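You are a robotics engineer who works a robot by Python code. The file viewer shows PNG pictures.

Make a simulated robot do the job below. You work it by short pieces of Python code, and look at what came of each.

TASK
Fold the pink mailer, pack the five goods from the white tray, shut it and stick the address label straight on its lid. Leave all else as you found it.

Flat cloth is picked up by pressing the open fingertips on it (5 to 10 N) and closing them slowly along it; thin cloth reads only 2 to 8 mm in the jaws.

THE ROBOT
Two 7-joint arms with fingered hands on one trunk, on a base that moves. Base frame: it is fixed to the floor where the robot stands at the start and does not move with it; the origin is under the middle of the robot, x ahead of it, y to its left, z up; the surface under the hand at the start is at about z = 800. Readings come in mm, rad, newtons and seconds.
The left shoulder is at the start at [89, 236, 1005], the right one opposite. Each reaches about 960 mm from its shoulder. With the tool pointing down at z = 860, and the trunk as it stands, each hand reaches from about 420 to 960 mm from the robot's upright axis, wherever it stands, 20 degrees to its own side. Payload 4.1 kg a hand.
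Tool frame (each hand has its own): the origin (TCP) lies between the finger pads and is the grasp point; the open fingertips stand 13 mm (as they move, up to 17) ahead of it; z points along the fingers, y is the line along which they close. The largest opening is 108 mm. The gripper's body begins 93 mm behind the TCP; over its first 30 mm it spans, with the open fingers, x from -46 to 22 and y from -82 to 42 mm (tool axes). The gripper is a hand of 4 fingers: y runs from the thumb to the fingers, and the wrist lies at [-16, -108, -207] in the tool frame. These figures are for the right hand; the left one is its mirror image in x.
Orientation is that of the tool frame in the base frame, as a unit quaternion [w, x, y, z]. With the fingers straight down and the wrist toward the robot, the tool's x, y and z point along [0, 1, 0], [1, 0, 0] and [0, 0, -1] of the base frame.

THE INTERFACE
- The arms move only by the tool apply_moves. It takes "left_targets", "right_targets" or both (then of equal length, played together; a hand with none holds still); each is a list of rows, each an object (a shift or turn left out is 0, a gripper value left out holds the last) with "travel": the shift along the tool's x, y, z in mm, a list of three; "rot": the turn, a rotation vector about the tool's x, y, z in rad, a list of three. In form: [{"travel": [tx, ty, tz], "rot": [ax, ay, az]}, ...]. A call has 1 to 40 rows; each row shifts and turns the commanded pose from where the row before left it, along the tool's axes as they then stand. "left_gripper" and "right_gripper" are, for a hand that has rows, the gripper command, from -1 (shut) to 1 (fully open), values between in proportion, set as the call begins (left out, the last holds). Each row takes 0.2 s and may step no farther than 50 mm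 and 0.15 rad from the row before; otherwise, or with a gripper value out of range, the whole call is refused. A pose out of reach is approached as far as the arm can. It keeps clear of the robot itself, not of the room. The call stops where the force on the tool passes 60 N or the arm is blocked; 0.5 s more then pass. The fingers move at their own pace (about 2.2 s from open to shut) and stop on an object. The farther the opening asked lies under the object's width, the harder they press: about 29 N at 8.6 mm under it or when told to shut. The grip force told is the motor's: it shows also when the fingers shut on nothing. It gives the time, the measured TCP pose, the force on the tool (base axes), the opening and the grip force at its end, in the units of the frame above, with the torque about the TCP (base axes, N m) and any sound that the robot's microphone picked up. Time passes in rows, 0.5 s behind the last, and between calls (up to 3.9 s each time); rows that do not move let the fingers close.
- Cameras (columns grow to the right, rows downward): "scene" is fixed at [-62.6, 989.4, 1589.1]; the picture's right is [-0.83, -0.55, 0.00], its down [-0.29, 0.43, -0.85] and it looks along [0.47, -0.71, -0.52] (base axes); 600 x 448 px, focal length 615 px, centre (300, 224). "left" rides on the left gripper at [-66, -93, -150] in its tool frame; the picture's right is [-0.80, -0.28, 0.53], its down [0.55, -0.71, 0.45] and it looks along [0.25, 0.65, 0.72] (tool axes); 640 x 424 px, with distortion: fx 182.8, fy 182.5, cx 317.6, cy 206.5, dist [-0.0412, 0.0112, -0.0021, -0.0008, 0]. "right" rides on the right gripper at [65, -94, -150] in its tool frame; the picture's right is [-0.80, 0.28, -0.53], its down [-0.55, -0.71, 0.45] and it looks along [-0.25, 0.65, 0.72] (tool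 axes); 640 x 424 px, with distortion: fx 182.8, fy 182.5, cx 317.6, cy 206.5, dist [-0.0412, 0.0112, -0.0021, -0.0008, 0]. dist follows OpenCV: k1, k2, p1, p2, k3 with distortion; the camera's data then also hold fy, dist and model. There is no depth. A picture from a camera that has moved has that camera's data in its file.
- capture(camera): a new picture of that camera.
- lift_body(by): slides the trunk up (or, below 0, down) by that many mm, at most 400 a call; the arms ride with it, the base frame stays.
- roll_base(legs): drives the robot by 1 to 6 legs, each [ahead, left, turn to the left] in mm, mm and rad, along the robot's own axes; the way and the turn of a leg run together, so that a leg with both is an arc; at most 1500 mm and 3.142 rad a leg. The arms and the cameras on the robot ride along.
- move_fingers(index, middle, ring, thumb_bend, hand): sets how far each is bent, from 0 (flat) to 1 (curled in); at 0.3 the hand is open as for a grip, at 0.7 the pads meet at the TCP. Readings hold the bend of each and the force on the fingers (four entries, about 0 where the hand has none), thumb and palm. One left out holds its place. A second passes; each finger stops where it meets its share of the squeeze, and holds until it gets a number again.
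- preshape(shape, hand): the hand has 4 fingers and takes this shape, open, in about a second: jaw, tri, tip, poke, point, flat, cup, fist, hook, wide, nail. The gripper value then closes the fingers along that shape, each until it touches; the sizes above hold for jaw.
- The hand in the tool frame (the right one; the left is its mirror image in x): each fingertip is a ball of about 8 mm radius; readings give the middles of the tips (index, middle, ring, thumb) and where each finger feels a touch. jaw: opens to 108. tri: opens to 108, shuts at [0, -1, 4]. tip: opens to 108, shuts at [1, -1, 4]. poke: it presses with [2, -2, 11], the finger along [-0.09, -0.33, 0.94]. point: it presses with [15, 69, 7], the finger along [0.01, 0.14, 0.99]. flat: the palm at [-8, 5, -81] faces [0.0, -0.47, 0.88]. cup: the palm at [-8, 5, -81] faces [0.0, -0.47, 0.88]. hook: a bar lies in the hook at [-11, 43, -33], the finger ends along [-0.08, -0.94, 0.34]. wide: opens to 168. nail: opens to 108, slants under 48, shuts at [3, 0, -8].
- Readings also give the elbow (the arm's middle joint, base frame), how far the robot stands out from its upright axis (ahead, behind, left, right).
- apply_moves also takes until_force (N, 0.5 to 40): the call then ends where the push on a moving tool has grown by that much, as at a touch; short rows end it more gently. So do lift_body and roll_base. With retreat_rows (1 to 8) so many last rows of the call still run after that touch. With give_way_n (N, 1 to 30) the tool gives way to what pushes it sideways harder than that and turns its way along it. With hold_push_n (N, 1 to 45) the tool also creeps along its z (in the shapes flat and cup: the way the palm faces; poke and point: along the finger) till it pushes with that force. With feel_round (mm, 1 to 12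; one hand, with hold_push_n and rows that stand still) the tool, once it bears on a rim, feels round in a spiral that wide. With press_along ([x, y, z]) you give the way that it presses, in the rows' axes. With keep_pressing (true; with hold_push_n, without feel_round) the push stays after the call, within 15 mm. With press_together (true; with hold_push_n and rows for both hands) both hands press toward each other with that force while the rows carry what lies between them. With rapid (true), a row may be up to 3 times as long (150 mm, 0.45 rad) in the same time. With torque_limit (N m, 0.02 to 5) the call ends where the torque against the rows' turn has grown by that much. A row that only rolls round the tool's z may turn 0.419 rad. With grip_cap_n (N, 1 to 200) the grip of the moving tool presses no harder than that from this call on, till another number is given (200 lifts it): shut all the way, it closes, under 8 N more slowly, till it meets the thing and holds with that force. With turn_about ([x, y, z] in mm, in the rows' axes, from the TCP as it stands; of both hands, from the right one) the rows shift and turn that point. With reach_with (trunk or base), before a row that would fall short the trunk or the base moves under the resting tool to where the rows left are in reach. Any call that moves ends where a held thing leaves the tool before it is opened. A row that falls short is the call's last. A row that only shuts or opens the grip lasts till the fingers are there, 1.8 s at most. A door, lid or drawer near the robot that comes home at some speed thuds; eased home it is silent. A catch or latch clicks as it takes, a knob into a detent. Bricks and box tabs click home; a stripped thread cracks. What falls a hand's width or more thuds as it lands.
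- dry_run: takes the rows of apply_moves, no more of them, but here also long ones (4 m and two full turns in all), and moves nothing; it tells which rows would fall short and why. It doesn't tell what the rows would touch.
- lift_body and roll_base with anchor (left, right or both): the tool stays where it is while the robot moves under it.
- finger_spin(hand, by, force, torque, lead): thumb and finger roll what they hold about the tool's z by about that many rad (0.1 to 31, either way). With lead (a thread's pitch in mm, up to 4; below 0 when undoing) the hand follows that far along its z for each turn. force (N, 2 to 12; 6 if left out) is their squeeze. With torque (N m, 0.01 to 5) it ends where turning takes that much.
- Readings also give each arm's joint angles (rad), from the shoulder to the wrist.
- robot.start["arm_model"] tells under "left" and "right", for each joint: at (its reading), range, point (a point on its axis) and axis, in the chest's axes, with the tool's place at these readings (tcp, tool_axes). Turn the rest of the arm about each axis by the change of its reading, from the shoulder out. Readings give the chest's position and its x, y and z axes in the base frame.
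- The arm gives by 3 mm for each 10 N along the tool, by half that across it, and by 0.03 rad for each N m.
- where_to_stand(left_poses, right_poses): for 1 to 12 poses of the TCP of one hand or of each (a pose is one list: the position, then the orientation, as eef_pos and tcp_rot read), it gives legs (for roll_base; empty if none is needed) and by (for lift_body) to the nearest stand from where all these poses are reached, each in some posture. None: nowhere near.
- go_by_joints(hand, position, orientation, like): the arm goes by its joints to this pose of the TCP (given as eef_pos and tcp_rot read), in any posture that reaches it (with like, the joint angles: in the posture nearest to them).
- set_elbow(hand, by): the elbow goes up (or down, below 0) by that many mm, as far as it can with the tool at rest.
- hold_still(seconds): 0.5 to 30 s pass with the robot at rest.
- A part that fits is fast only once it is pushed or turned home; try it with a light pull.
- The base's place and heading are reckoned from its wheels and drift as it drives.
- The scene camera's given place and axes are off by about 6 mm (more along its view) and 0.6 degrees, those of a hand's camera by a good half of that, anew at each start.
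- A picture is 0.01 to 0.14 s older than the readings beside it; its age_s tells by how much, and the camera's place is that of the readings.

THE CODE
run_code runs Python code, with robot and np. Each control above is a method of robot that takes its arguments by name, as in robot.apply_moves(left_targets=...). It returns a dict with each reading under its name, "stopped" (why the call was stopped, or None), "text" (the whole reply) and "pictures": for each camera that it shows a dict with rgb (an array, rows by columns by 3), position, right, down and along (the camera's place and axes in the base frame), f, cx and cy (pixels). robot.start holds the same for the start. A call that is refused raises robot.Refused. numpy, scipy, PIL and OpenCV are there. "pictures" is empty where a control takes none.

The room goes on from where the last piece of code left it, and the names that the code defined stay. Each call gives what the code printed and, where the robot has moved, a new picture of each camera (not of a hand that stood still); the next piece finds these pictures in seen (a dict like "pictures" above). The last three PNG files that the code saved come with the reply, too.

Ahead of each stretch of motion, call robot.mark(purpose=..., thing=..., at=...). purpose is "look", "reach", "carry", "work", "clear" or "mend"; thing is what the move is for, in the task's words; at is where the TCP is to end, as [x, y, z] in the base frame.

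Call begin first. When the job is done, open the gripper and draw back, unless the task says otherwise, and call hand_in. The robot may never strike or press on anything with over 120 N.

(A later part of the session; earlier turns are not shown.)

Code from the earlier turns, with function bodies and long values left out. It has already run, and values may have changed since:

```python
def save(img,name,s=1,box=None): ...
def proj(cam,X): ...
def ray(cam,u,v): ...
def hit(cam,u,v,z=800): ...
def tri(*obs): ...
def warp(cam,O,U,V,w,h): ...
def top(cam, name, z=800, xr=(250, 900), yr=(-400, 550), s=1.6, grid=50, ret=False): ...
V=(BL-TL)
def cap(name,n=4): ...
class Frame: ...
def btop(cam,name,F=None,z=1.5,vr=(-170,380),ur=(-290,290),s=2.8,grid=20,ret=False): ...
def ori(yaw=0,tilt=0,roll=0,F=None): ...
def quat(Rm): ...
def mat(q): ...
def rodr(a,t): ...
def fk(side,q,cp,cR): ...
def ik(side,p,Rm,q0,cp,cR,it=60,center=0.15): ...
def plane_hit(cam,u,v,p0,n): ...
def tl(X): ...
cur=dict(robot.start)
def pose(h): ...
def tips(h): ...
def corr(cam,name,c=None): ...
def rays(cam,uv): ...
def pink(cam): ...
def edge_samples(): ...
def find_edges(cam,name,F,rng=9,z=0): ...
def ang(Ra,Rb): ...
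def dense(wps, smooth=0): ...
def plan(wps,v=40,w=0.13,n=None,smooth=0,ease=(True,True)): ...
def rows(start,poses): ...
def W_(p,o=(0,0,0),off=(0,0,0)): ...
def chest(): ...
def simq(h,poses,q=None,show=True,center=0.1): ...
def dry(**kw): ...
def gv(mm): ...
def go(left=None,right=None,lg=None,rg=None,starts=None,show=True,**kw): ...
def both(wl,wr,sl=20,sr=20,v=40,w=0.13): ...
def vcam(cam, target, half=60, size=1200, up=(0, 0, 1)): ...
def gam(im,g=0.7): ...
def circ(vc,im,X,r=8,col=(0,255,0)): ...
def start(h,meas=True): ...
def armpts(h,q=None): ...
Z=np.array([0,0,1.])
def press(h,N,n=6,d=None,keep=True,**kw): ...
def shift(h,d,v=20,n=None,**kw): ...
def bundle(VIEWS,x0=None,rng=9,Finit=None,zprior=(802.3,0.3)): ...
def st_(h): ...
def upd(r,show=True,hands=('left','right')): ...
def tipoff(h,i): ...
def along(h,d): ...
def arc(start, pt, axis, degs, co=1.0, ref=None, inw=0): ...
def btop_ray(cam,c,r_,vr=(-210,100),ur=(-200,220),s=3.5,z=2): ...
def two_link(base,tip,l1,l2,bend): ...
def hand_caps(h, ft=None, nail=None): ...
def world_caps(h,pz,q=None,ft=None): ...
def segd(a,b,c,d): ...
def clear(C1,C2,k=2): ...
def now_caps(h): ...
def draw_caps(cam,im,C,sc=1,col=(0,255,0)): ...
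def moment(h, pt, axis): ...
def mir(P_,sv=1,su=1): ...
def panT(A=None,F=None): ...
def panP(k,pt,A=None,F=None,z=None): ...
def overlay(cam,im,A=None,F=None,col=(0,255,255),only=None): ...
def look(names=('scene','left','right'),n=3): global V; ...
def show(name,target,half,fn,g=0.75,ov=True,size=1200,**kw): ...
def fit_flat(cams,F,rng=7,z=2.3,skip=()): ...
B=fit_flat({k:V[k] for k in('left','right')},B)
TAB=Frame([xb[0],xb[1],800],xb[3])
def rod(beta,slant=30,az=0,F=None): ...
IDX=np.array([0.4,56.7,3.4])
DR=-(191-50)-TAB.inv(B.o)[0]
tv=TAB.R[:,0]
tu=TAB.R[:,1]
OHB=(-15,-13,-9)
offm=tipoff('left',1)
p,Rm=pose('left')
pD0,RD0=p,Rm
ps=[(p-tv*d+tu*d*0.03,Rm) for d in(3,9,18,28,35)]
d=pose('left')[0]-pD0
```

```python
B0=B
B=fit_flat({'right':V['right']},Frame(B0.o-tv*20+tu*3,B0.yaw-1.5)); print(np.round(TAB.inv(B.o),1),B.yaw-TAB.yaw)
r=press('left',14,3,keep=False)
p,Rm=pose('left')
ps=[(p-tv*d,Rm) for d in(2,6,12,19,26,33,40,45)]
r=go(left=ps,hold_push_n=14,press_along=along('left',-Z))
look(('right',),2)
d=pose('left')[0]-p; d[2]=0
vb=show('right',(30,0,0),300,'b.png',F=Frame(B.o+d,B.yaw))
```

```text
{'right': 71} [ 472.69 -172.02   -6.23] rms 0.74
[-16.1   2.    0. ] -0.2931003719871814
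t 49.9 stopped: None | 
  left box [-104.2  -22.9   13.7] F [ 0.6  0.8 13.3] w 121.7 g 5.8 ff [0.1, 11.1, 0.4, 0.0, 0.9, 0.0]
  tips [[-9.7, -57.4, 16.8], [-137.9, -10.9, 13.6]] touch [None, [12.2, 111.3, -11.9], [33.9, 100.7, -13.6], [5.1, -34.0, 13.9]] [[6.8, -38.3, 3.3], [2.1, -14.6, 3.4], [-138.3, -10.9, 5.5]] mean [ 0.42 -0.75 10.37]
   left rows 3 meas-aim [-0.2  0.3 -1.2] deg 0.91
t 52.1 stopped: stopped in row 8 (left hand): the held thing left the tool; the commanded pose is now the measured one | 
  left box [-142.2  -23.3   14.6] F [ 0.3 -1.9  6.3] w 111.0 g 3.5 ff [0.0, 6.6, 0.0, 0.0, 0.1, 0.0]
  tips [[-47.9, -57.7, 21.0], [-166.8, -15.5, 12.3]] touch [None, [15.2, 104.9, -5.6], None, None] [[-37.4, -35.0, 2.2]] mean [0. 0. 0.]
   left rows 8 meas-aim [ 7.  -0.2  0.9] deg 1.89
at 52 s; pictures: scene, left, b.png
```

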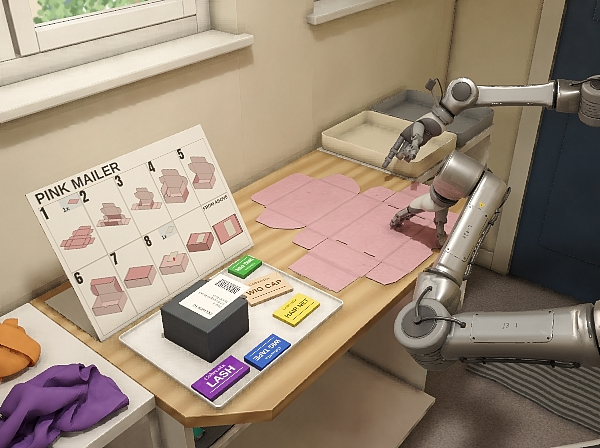

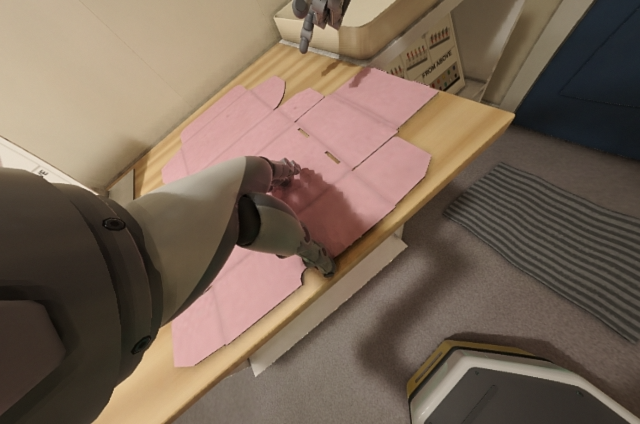

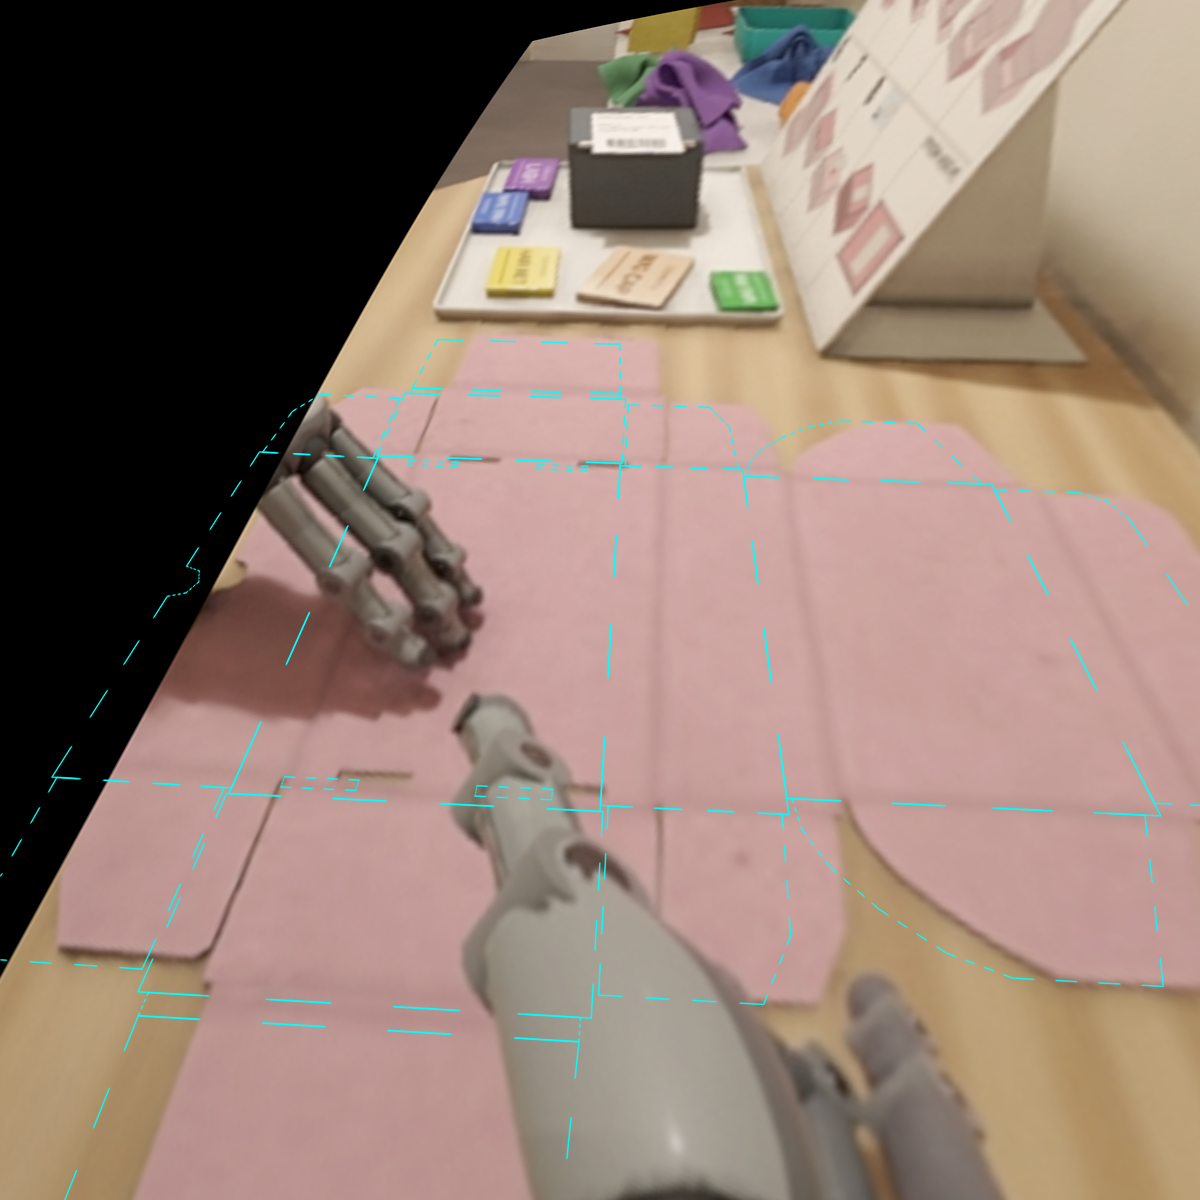

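```python
B=fit_flat({'right':V['right']},Frame(B.o-tv*17+tu*2,B.yaw-0.5)); print(np.round(TAB.inv(B.o),1),B.yaw-TAB.yaw); print(cur['left_fingertips'],cur['left_bend'])
OHB=(-10,-17,-5); offm=np.array([10.6,109.8,-15.7])
ps=plan([pose('left'),W_((-10,-25,32),(-13,-15,-7),offm),W_((100,-5,30),OHB,offm),W_((122,-3,16),OHB,offm)],v=35,smooth=6)
o=simq('left',ps); dry(left=ps); CR=now_caps('right'); print([clear(world_caps('left',x,q[0]),CR,1)[0] for x,q in zip(ps,o)])
robot.mark(purpose='mend',thing='pink mailer',at=list(np.round(ps[-1][0])))
r=go(left=ps); print(cur['left_fingertips'],cur['left_bend']); print(np.round(B.inv(tips('left')),1))
r=press('left',6,6,keep=False)
robot.mark(purpose='carry',thing='pink mailer',at=list(np.round(pose('left')[0]-tv*230)))
p,Rm=pose('left')
ps=plan([(p,Rm),(p-tv*130,Rm)],v=12,ease=(True,True))
r=go(left=ps,hold_push_n=6,press_along=along('left',-Z))
look(('right',),2)
d=pose('left')[0]-p; d[2]=0
vb=show('right',(-30,0,0),300,'b.png',F=Frame(B.o+d*0.5,B.yaw))
```

```text
{'right': 48} [ 458.22 -169.1    -7.07] rms 0.62
[-30.8   3.4   0. ] -1.1393764085817963
[[-12.0, 98.0, -19.4], [13.6, 104.3, -11.5], [34.1, 100.9, -21.4], [2.1, -25.2, 5.8]] [0.04, 0.07, 0.04, 0.0]
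left max err 0.0 min margin 0.32 q [ 1.53  0.45 -1.17  1.33  1.33 -1.38  0.92] elbow [ 231.  152. 1018.] min elbow z 897
every row is in reach
left fingertips at the last pose, as now bent (base frame): [[563.0, -203.0, 815.0], [573.0, -180.0, 803.0], [579.0, -160.0, 812.0], [449.0, -153.0, 829.0]]
[(136, 'idx2', 'th3'), (134, 'idx2', 'th3'), (130, 'idx1', 'th3'), (131, 'idx1', 'th3'), (135, 'palm', 'th3'), (139, 'palm', 'th3'), (141, 'palm', 'th3')]
t 54.0 stopped: None | 
  left box [12.4  7.7 31.5] F [-1.8  0.8  3.6] w 105.1 g 1.3 ff [0.0, 3.1, 0.0, 0.0, 0.0, 0.1]
  tips [[107.9, -22.0, 20.2], [-7.0, 11.9, 31.7]] touch [None, [10.4, 109.9, -9.0], None, None] [[119.4, -2.5, 4.7]] mean [0. 0. 0.]
   left rows 7 meas-aim [-0.1  0.6 -2.4] deg 1.33
[[-12.0, 98.0, -19.4], [11.4, 109.0, -15.2], [34.1, 100.5, -21.2], [0.8, -18.9, 6.0]] [0.04, 0.04, 0.04, 0.0]
[[107.9 -22.   20.2]
 [120.8  -1.2  10.8]
 [118.6  22.8  17.2]
 [ -7.   11.9  31.7]]
t 55.7 stopped: None | 
  left box [12.4  8.7 27.3] F [-1.   0.9  2.7] w 105.2 g 1.7 ff [0.0, 3.5, 0.0, 0.0, 0.0, 0.0]
  tips [[108.1, -20.4, 16.7], [-7.0, 12.8, 27.3]] touch [None, [12.2, 111.5, -12.3], None, None] [[122.5, 0.7, 3.8]] mean [-0.09  0.43  3.74]
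   left rows 6 meas-aim [-0.   1.  -4.2] deg 0.55
t 58.8 stopped: None | 
  left box [-116.5    8.    26. ] F [1.9 1.4 7.8] w 105.1 g 3.3 ff [0.0, 5.9, 0.1, 0.1, 0.0, 0.0]
  tips [[-20.5, -20.7, 16.7], [-135.9, 12.0, 25.8]] touch [None, [8.1, 112.1, -12.3], None, None] [[-6.2, -3.7, 4.1]] mean [0. 0. 0.]
   left rows 13 meas-aim [ 1.1  1.9 -1.3] deg 0.8
at 59 s; pictures: scene, left, b.png
```

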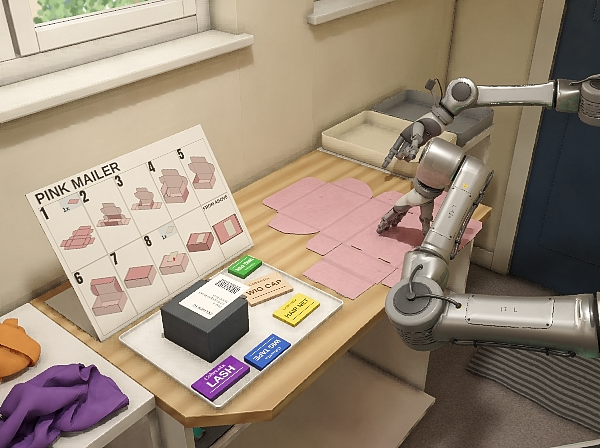

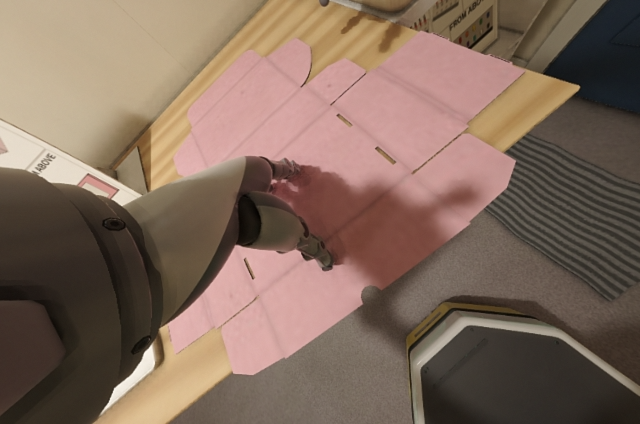

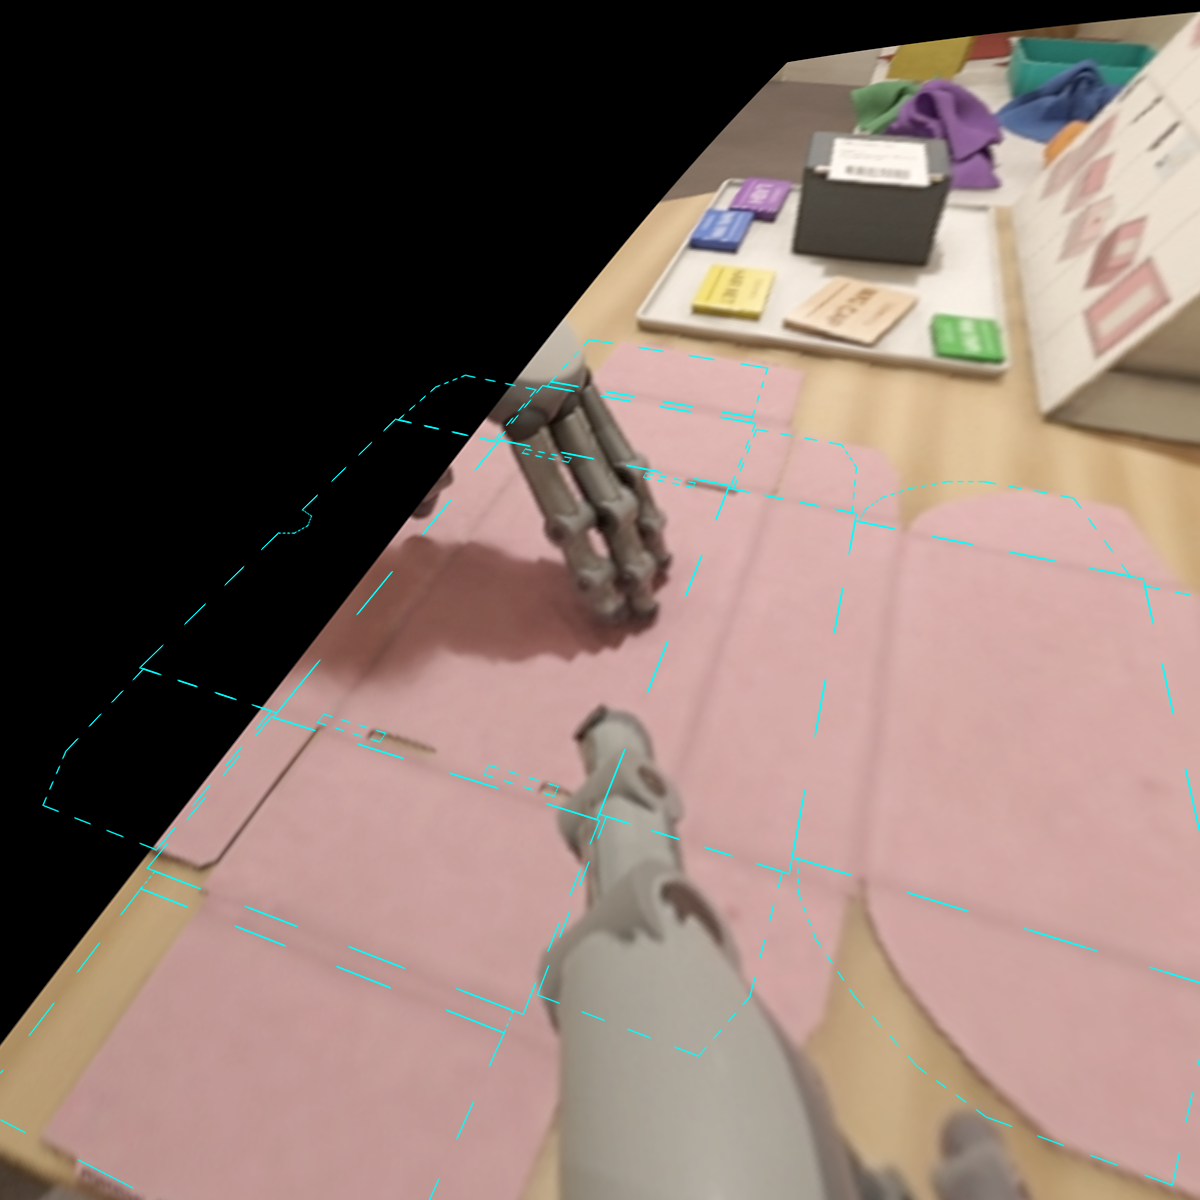

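```python
look(('right','left','scene'),3)
Bg=Frame(B.o-tv*40,B.yaw)
for k in('right','left'): fit_flat({k:V[k]},Bg,rng=9)
B=fit_flat({k:V[k] for k in('right','left')},Bg,rng=9); print(np.round(TAB.inv(B.o),1),B.yaw-TAB.yaw)
btop(V['left'],'a.png',z=2,vr=(-170,200),ur=(-290,290),s=2.6,grid=10); vs=show('scene',(40,0,0),330,'c.png')
```

```text
{'right': 57} [ 419.11 -165.77   -7.24] rms 0.84
{'left': 87} [ 418.27 -166.49   -7.48] rms 0.55
{'right': 55, 'left': 89} [ 418.34 -166.31   -7.4 ] rms 0.89
[-70.8   2.1   0. ] -1.4658687190474007
at 59 s; pictures: a.png, c.png
```

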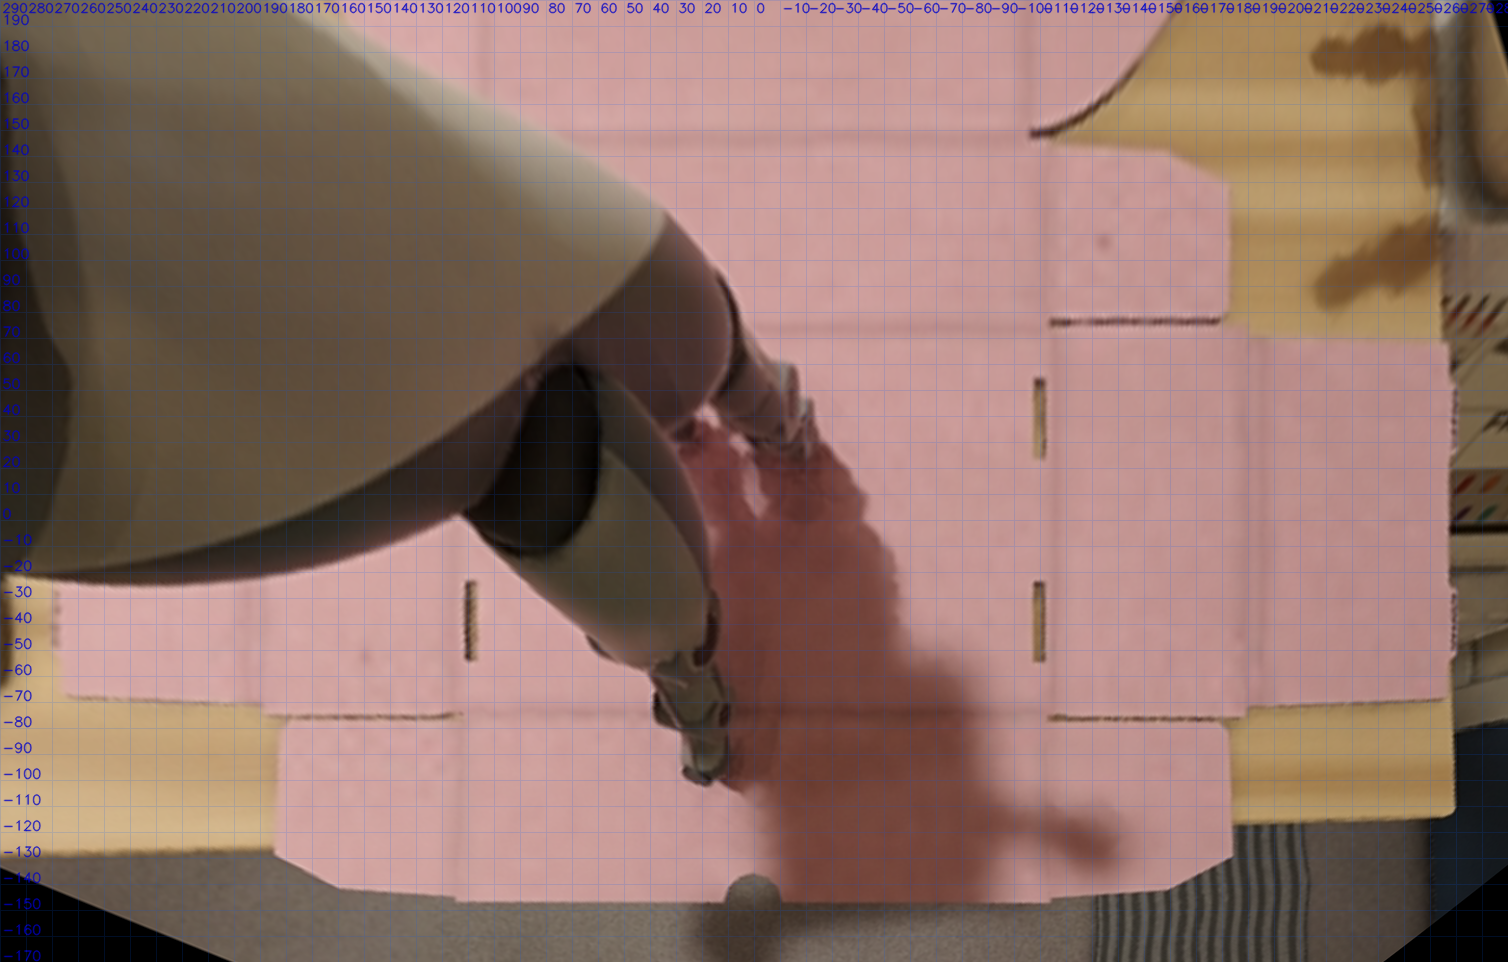

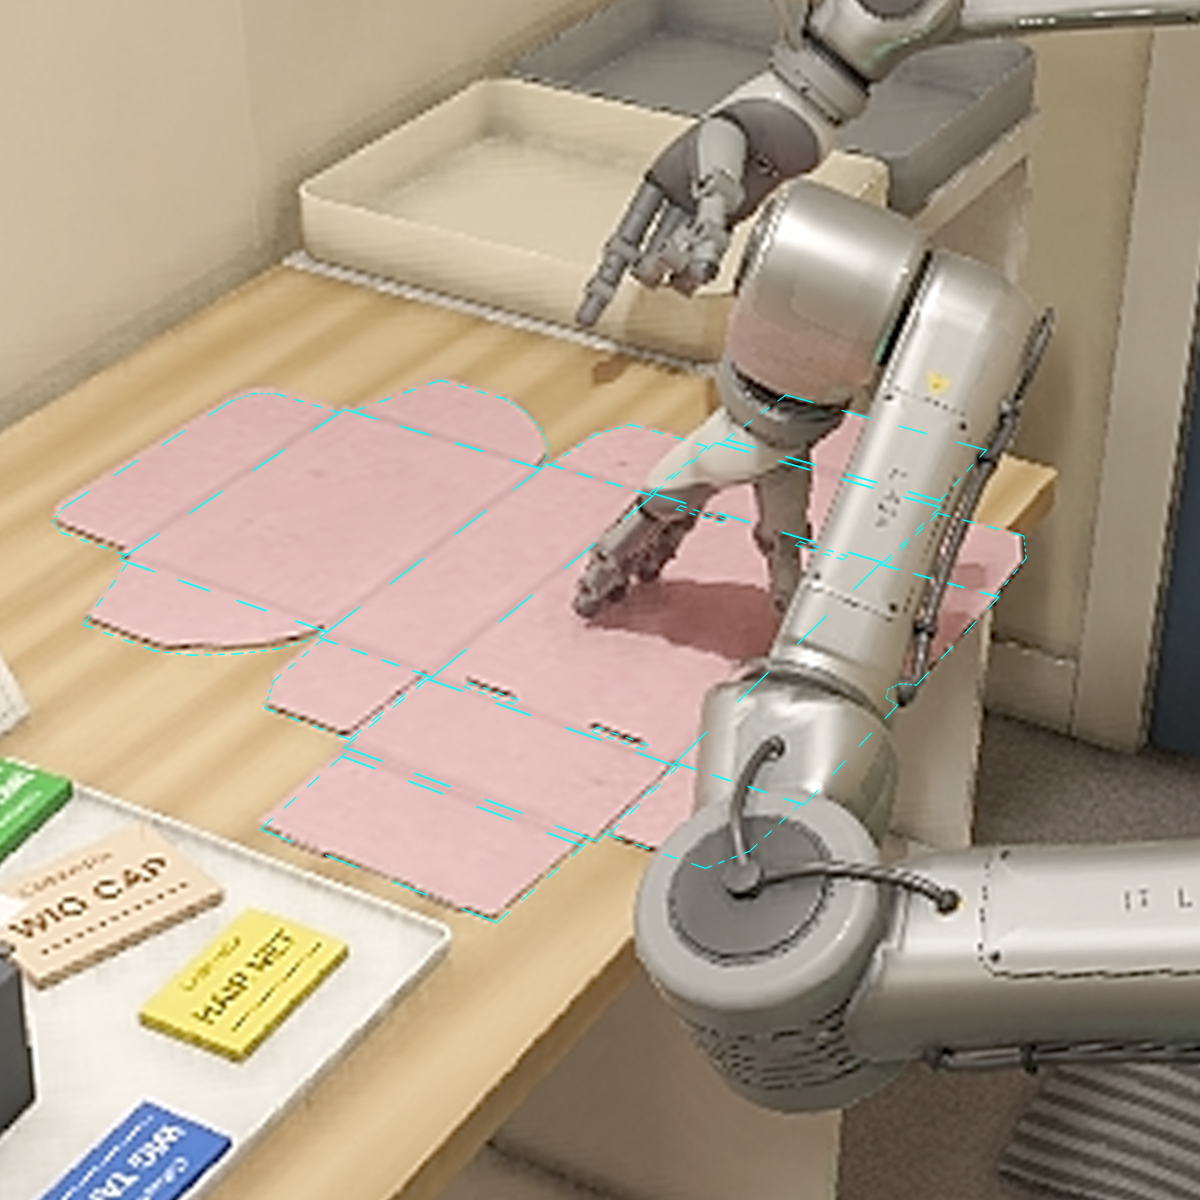

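```python
p,Rm=pose('left')
robot.mark(purpose='carry',thing='pink mailer',at=list(np.round(p-tv*55)))
ps=plan([(p,Rm),(p-tv*55-tu*12,Rm)],v=10)
r=go(left=ps,hold_push_n=7,press_along=along('left',-Z))
look(('right','left'),3)
B=fit_flat({k:V[k] for k in('right','left')},Frame(B.o-tv*18-tu*3,B.yaw),rng=9); print(np.round(TAB.inv(B.o),1),B.yaw-TAB.yaw)
btop(V['left'],'a.png',z=2,vr=(-170,200),ur=(-290,290),s=2.6,grid=10); print(cur['left_fingertips'],np.round(B.inv(tips('left')),1))
```

```text
t 61.1 stopped: None | 
  left box [-131.2   -4.9   26.3] F [-0.2  1.3  6.2] w 105.2 g 3.4 ff [0.0, 6.6, 0.0, 0.1, 0.0, 0.0]
  tips [[-35.4, -34.3, 16.5], [-150.6, -0.8, 26.2]] touch [None, [17.8, 111.6, -12.1], None, None] [[-20.0, -7.7, 3.1]] mean [0. 0. 0.]
   left rows 8 meas-aim [ 0.1 -1.2  0.3] deg 0.75
{'right': 46, 'left': 86} [ 392.06 -169.57   -7.06] rms 0.64
[-96.6  -3.9   0. ] -1.1259222215767863
[[-12.0, 98.0, -19.4], [18.4, 109.9, -16.5], [34.1, 100.5, -21.2], [0.8, -18.9, 6.0]] [[-1.000e+01 -2.760e+01  1.650e+01]
 [ 5.500e+00 -1.000e-01  7.700e+00]
 [ 9.000e-01  1.720e+01  1.370e+01]
 [-1.249e+02  6.500e+00  2.620e+01]]
at 61 s; pictures: scene, left, a.png
```

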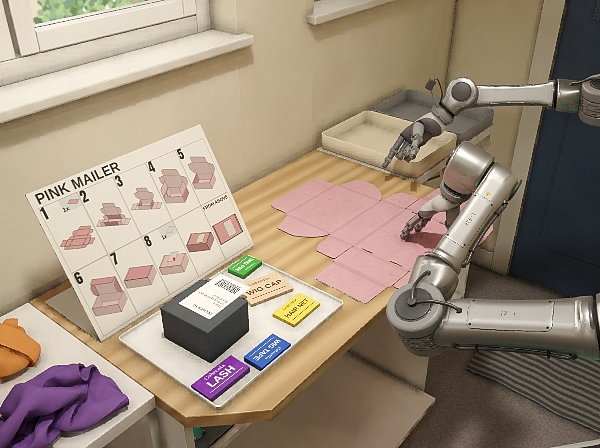

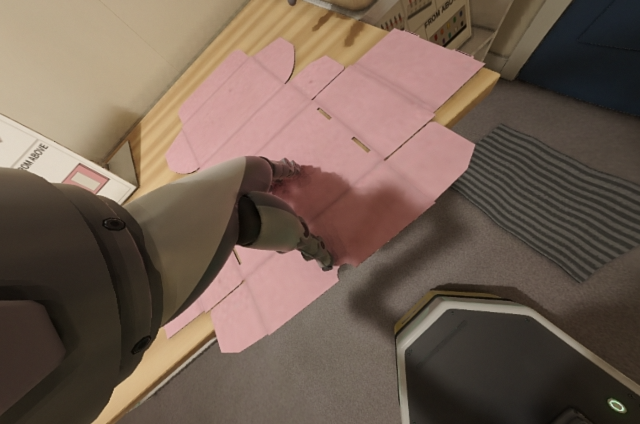

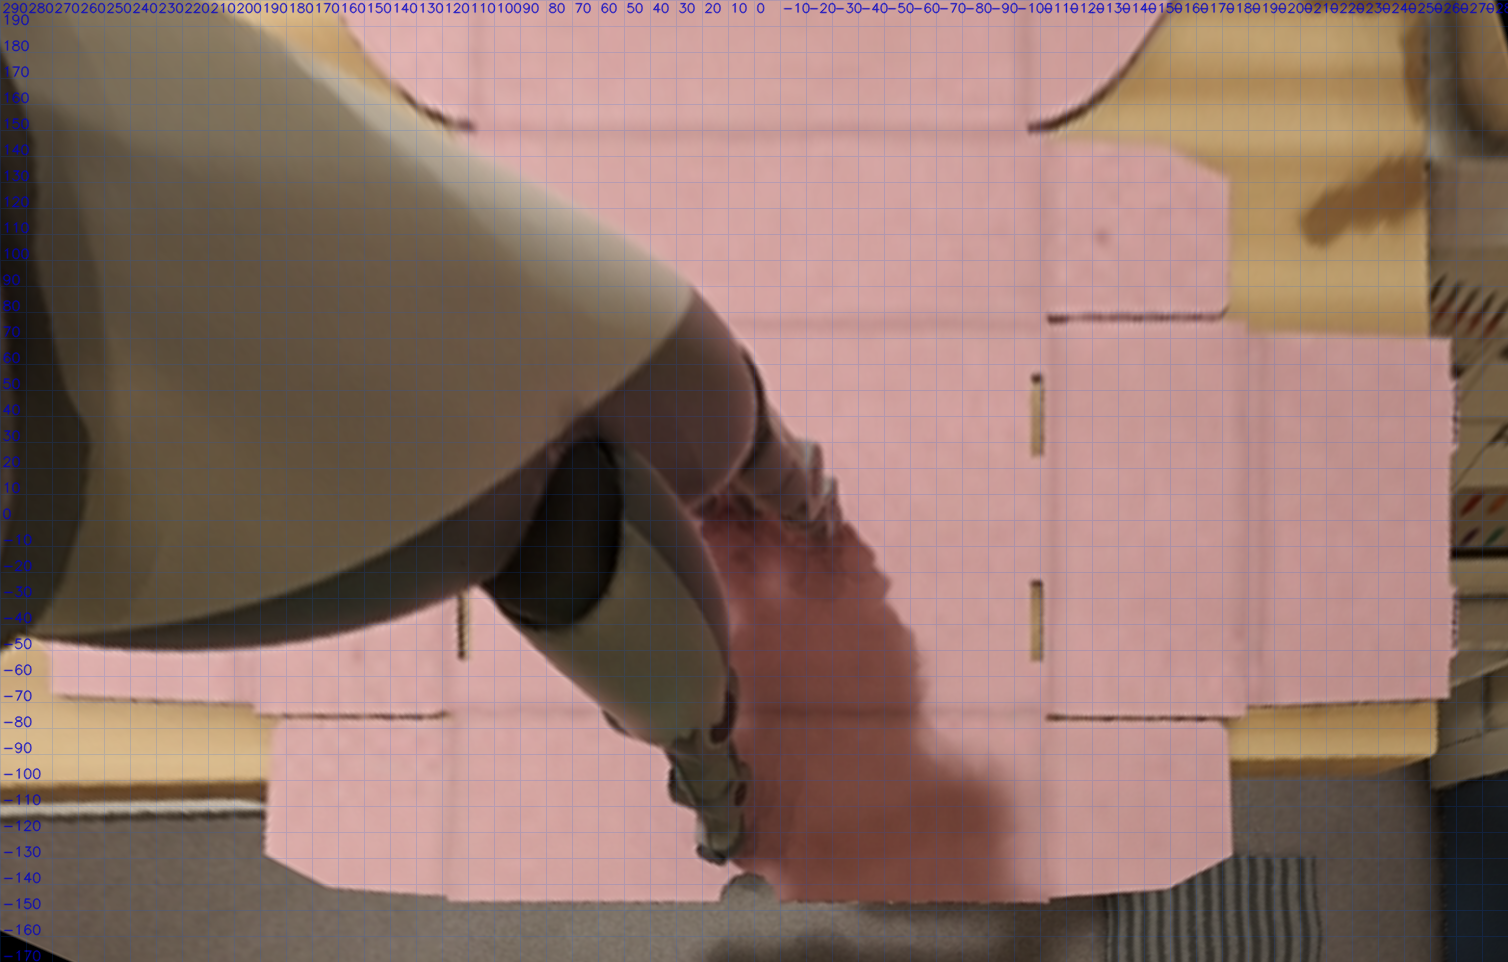

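```python
THL=np.array([7.4,-61.1,1.9])
p,Rm=pose('left')
wl=[(p+Z*16,ori(-10,-5,-2)),W_((-132,-22,24),(-8,20,0),THL)]
wr=[W_((232,-200,62),rod(42),IDX)]
a,b=both(wl,wr,sl=8,sr=10,w=0.09)
oa=simq('left',a); ob=simq('right',b); dry(left=a,right=b)
print([clear(world_caps('left',x,p[0]),world_caps('right',y,q[0]),1)[0] for x,y,p,q in zip(a,b,oa,ob)])
robot.mark(purpose='reach',thing='back wall of the mailer',at=list(np.round(b[-1][0])))
r=go(a,b,lg=108); print(cur['left_fingertips'],np.round(B.inv(tips('left')),1))
```

```text
left max err 0.0 min margin 0.26 q [ 1.56  0.57 -1.54  2.24  0.49 -1.57  1.87] elbow [ 226.  194. 1038.] min elbow z 947
right max err 0.0 min margin 0.93 q [ 1.34  1.07 -1.27  0.97 -1.05  0.95 -2.03] elbow [ 126. -591. 1030.] min elbow z 1030
every row is in reach
left fingertips at the last pose, as now bent (base frame): [[391.0, -230.0, 893.0], [410.0, -205.0, 895.0], [404.0, -186.0, 895.0], [295.0, -192.0, 832.0]]
right fingertips at the last pose, as now bent (base frame): [[601.0, -398.0, 860.0], [542.0, -420.0, 918.0], [527.0, -431.0, 914.0], [510.0, -350.0, 926.0]]
[(174, 'idx2', 'th3'), (173, 'idx2', 'th3'), (174, 'idx2', 'th3'), (173, 'idx2', 'th3'), (169, 'idx3', 'th3'), (164, 'idx3', 'th3'), (159, 'idx3', 'th3'), (156, 'idx3', 'th3'), (155, 'idx3', 'th3'), (154, 'idx3', 'th3')]
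t 63.4 stopped: None | 
  left box [-77.4 -37.   44.8] F [-0.5 -0.9  0.5] w 105.3 g 0.1 ff [0.0, 0.0, 0.0, 0.1, 0.1, 0.0]
  right box [ 187.9 -183.2   97.3] F [-0.5  0.   0.8] w 105.4 g 0.1 ff [0.1, 0.0, 0.0, 0.1, 0.1, 0.0]
  tips [[-20.0, -53.5, 61.2], [-133.3, -22.7, 23.0]] touch None [] mean [0. 0. 0.]
  tips [[233.0, -200.4, 60.6], [137.7, -163.7, 126.9]] touch None [] mean [0. 0. 0.]
   left rows 10 meas-aim [-0.6  0.2 -1.9] deg 1.3
   right rows 10 meas-aim [-1.7  0.9  1. ] deg 0.47
[[-8.6, 61.2, 3.5], [10.7, 61.1, 4.7], [28.3, 63.2, 1.0], [6.7, -61.3, 2.2]] [[ -20.   -53.5   61.2]
 [ -17.1  -34.4   59.9]
 [ -13.9  -17.1   64. ]
 [-133.3  -22.7   23. ]]
at 63 s; pictures: scene, right, left
```

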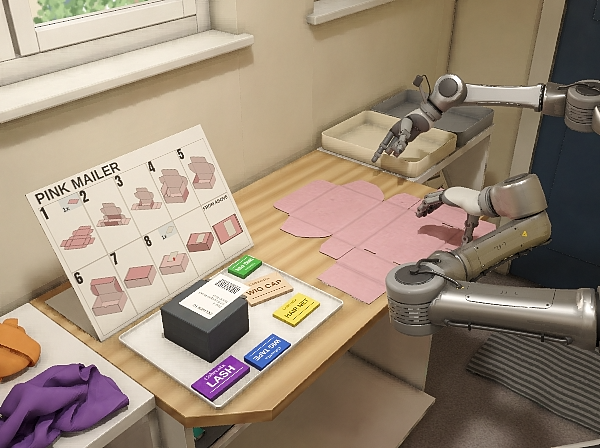

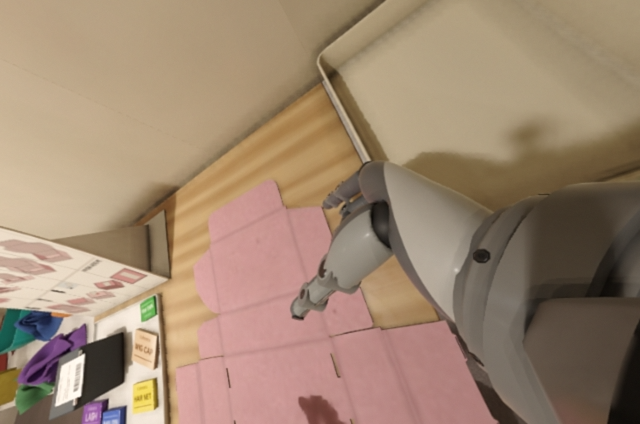

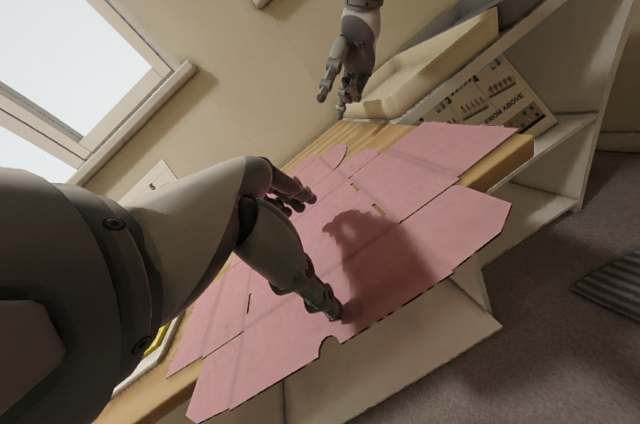

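```python
p,Rm=pose('left')
robot.mark(purpose='work',thing='back wall of the mailer',at=list(np.round(p-Z*24)))
ps=[(p-Z*d,Rm) for d in(4,9,12,14.5,17,19.5,21.5,23,24,24,24)]
r=go(left=ps)
look(('scene','left','right'),2)
vs=show('scene',(100,0,30),300,'a.png',ov=False); vl=show('left',(150,-130,30),200,'b.png',ov=False); vr=show('right',(220,-130,30),150,'c.png',ov=False)
```

```text
t 66.1 stopped: None | 
  left box [-78.9 -37.3  20.4] F [-1.4  1.1  2.6] w 103.6 g 0.0 ff [0.0, 0.0, 0.0, 0.0, 3.4, 0.0]
  tips [[-21.3, -53.7, 36.3], [-135.1, -22.4, 0.3]] touch [None, None, None, [6.6, -64.8, 8.2]] [[-136.4, -23.0, -7.7]] mean [-0.87 -0.05  3.35]
   left rows 11 meas-aim [-1.5 -0.3 -0.4] deg 0.5
at 66 s; pictures: scene, left, a.png, b.png, c.png
```

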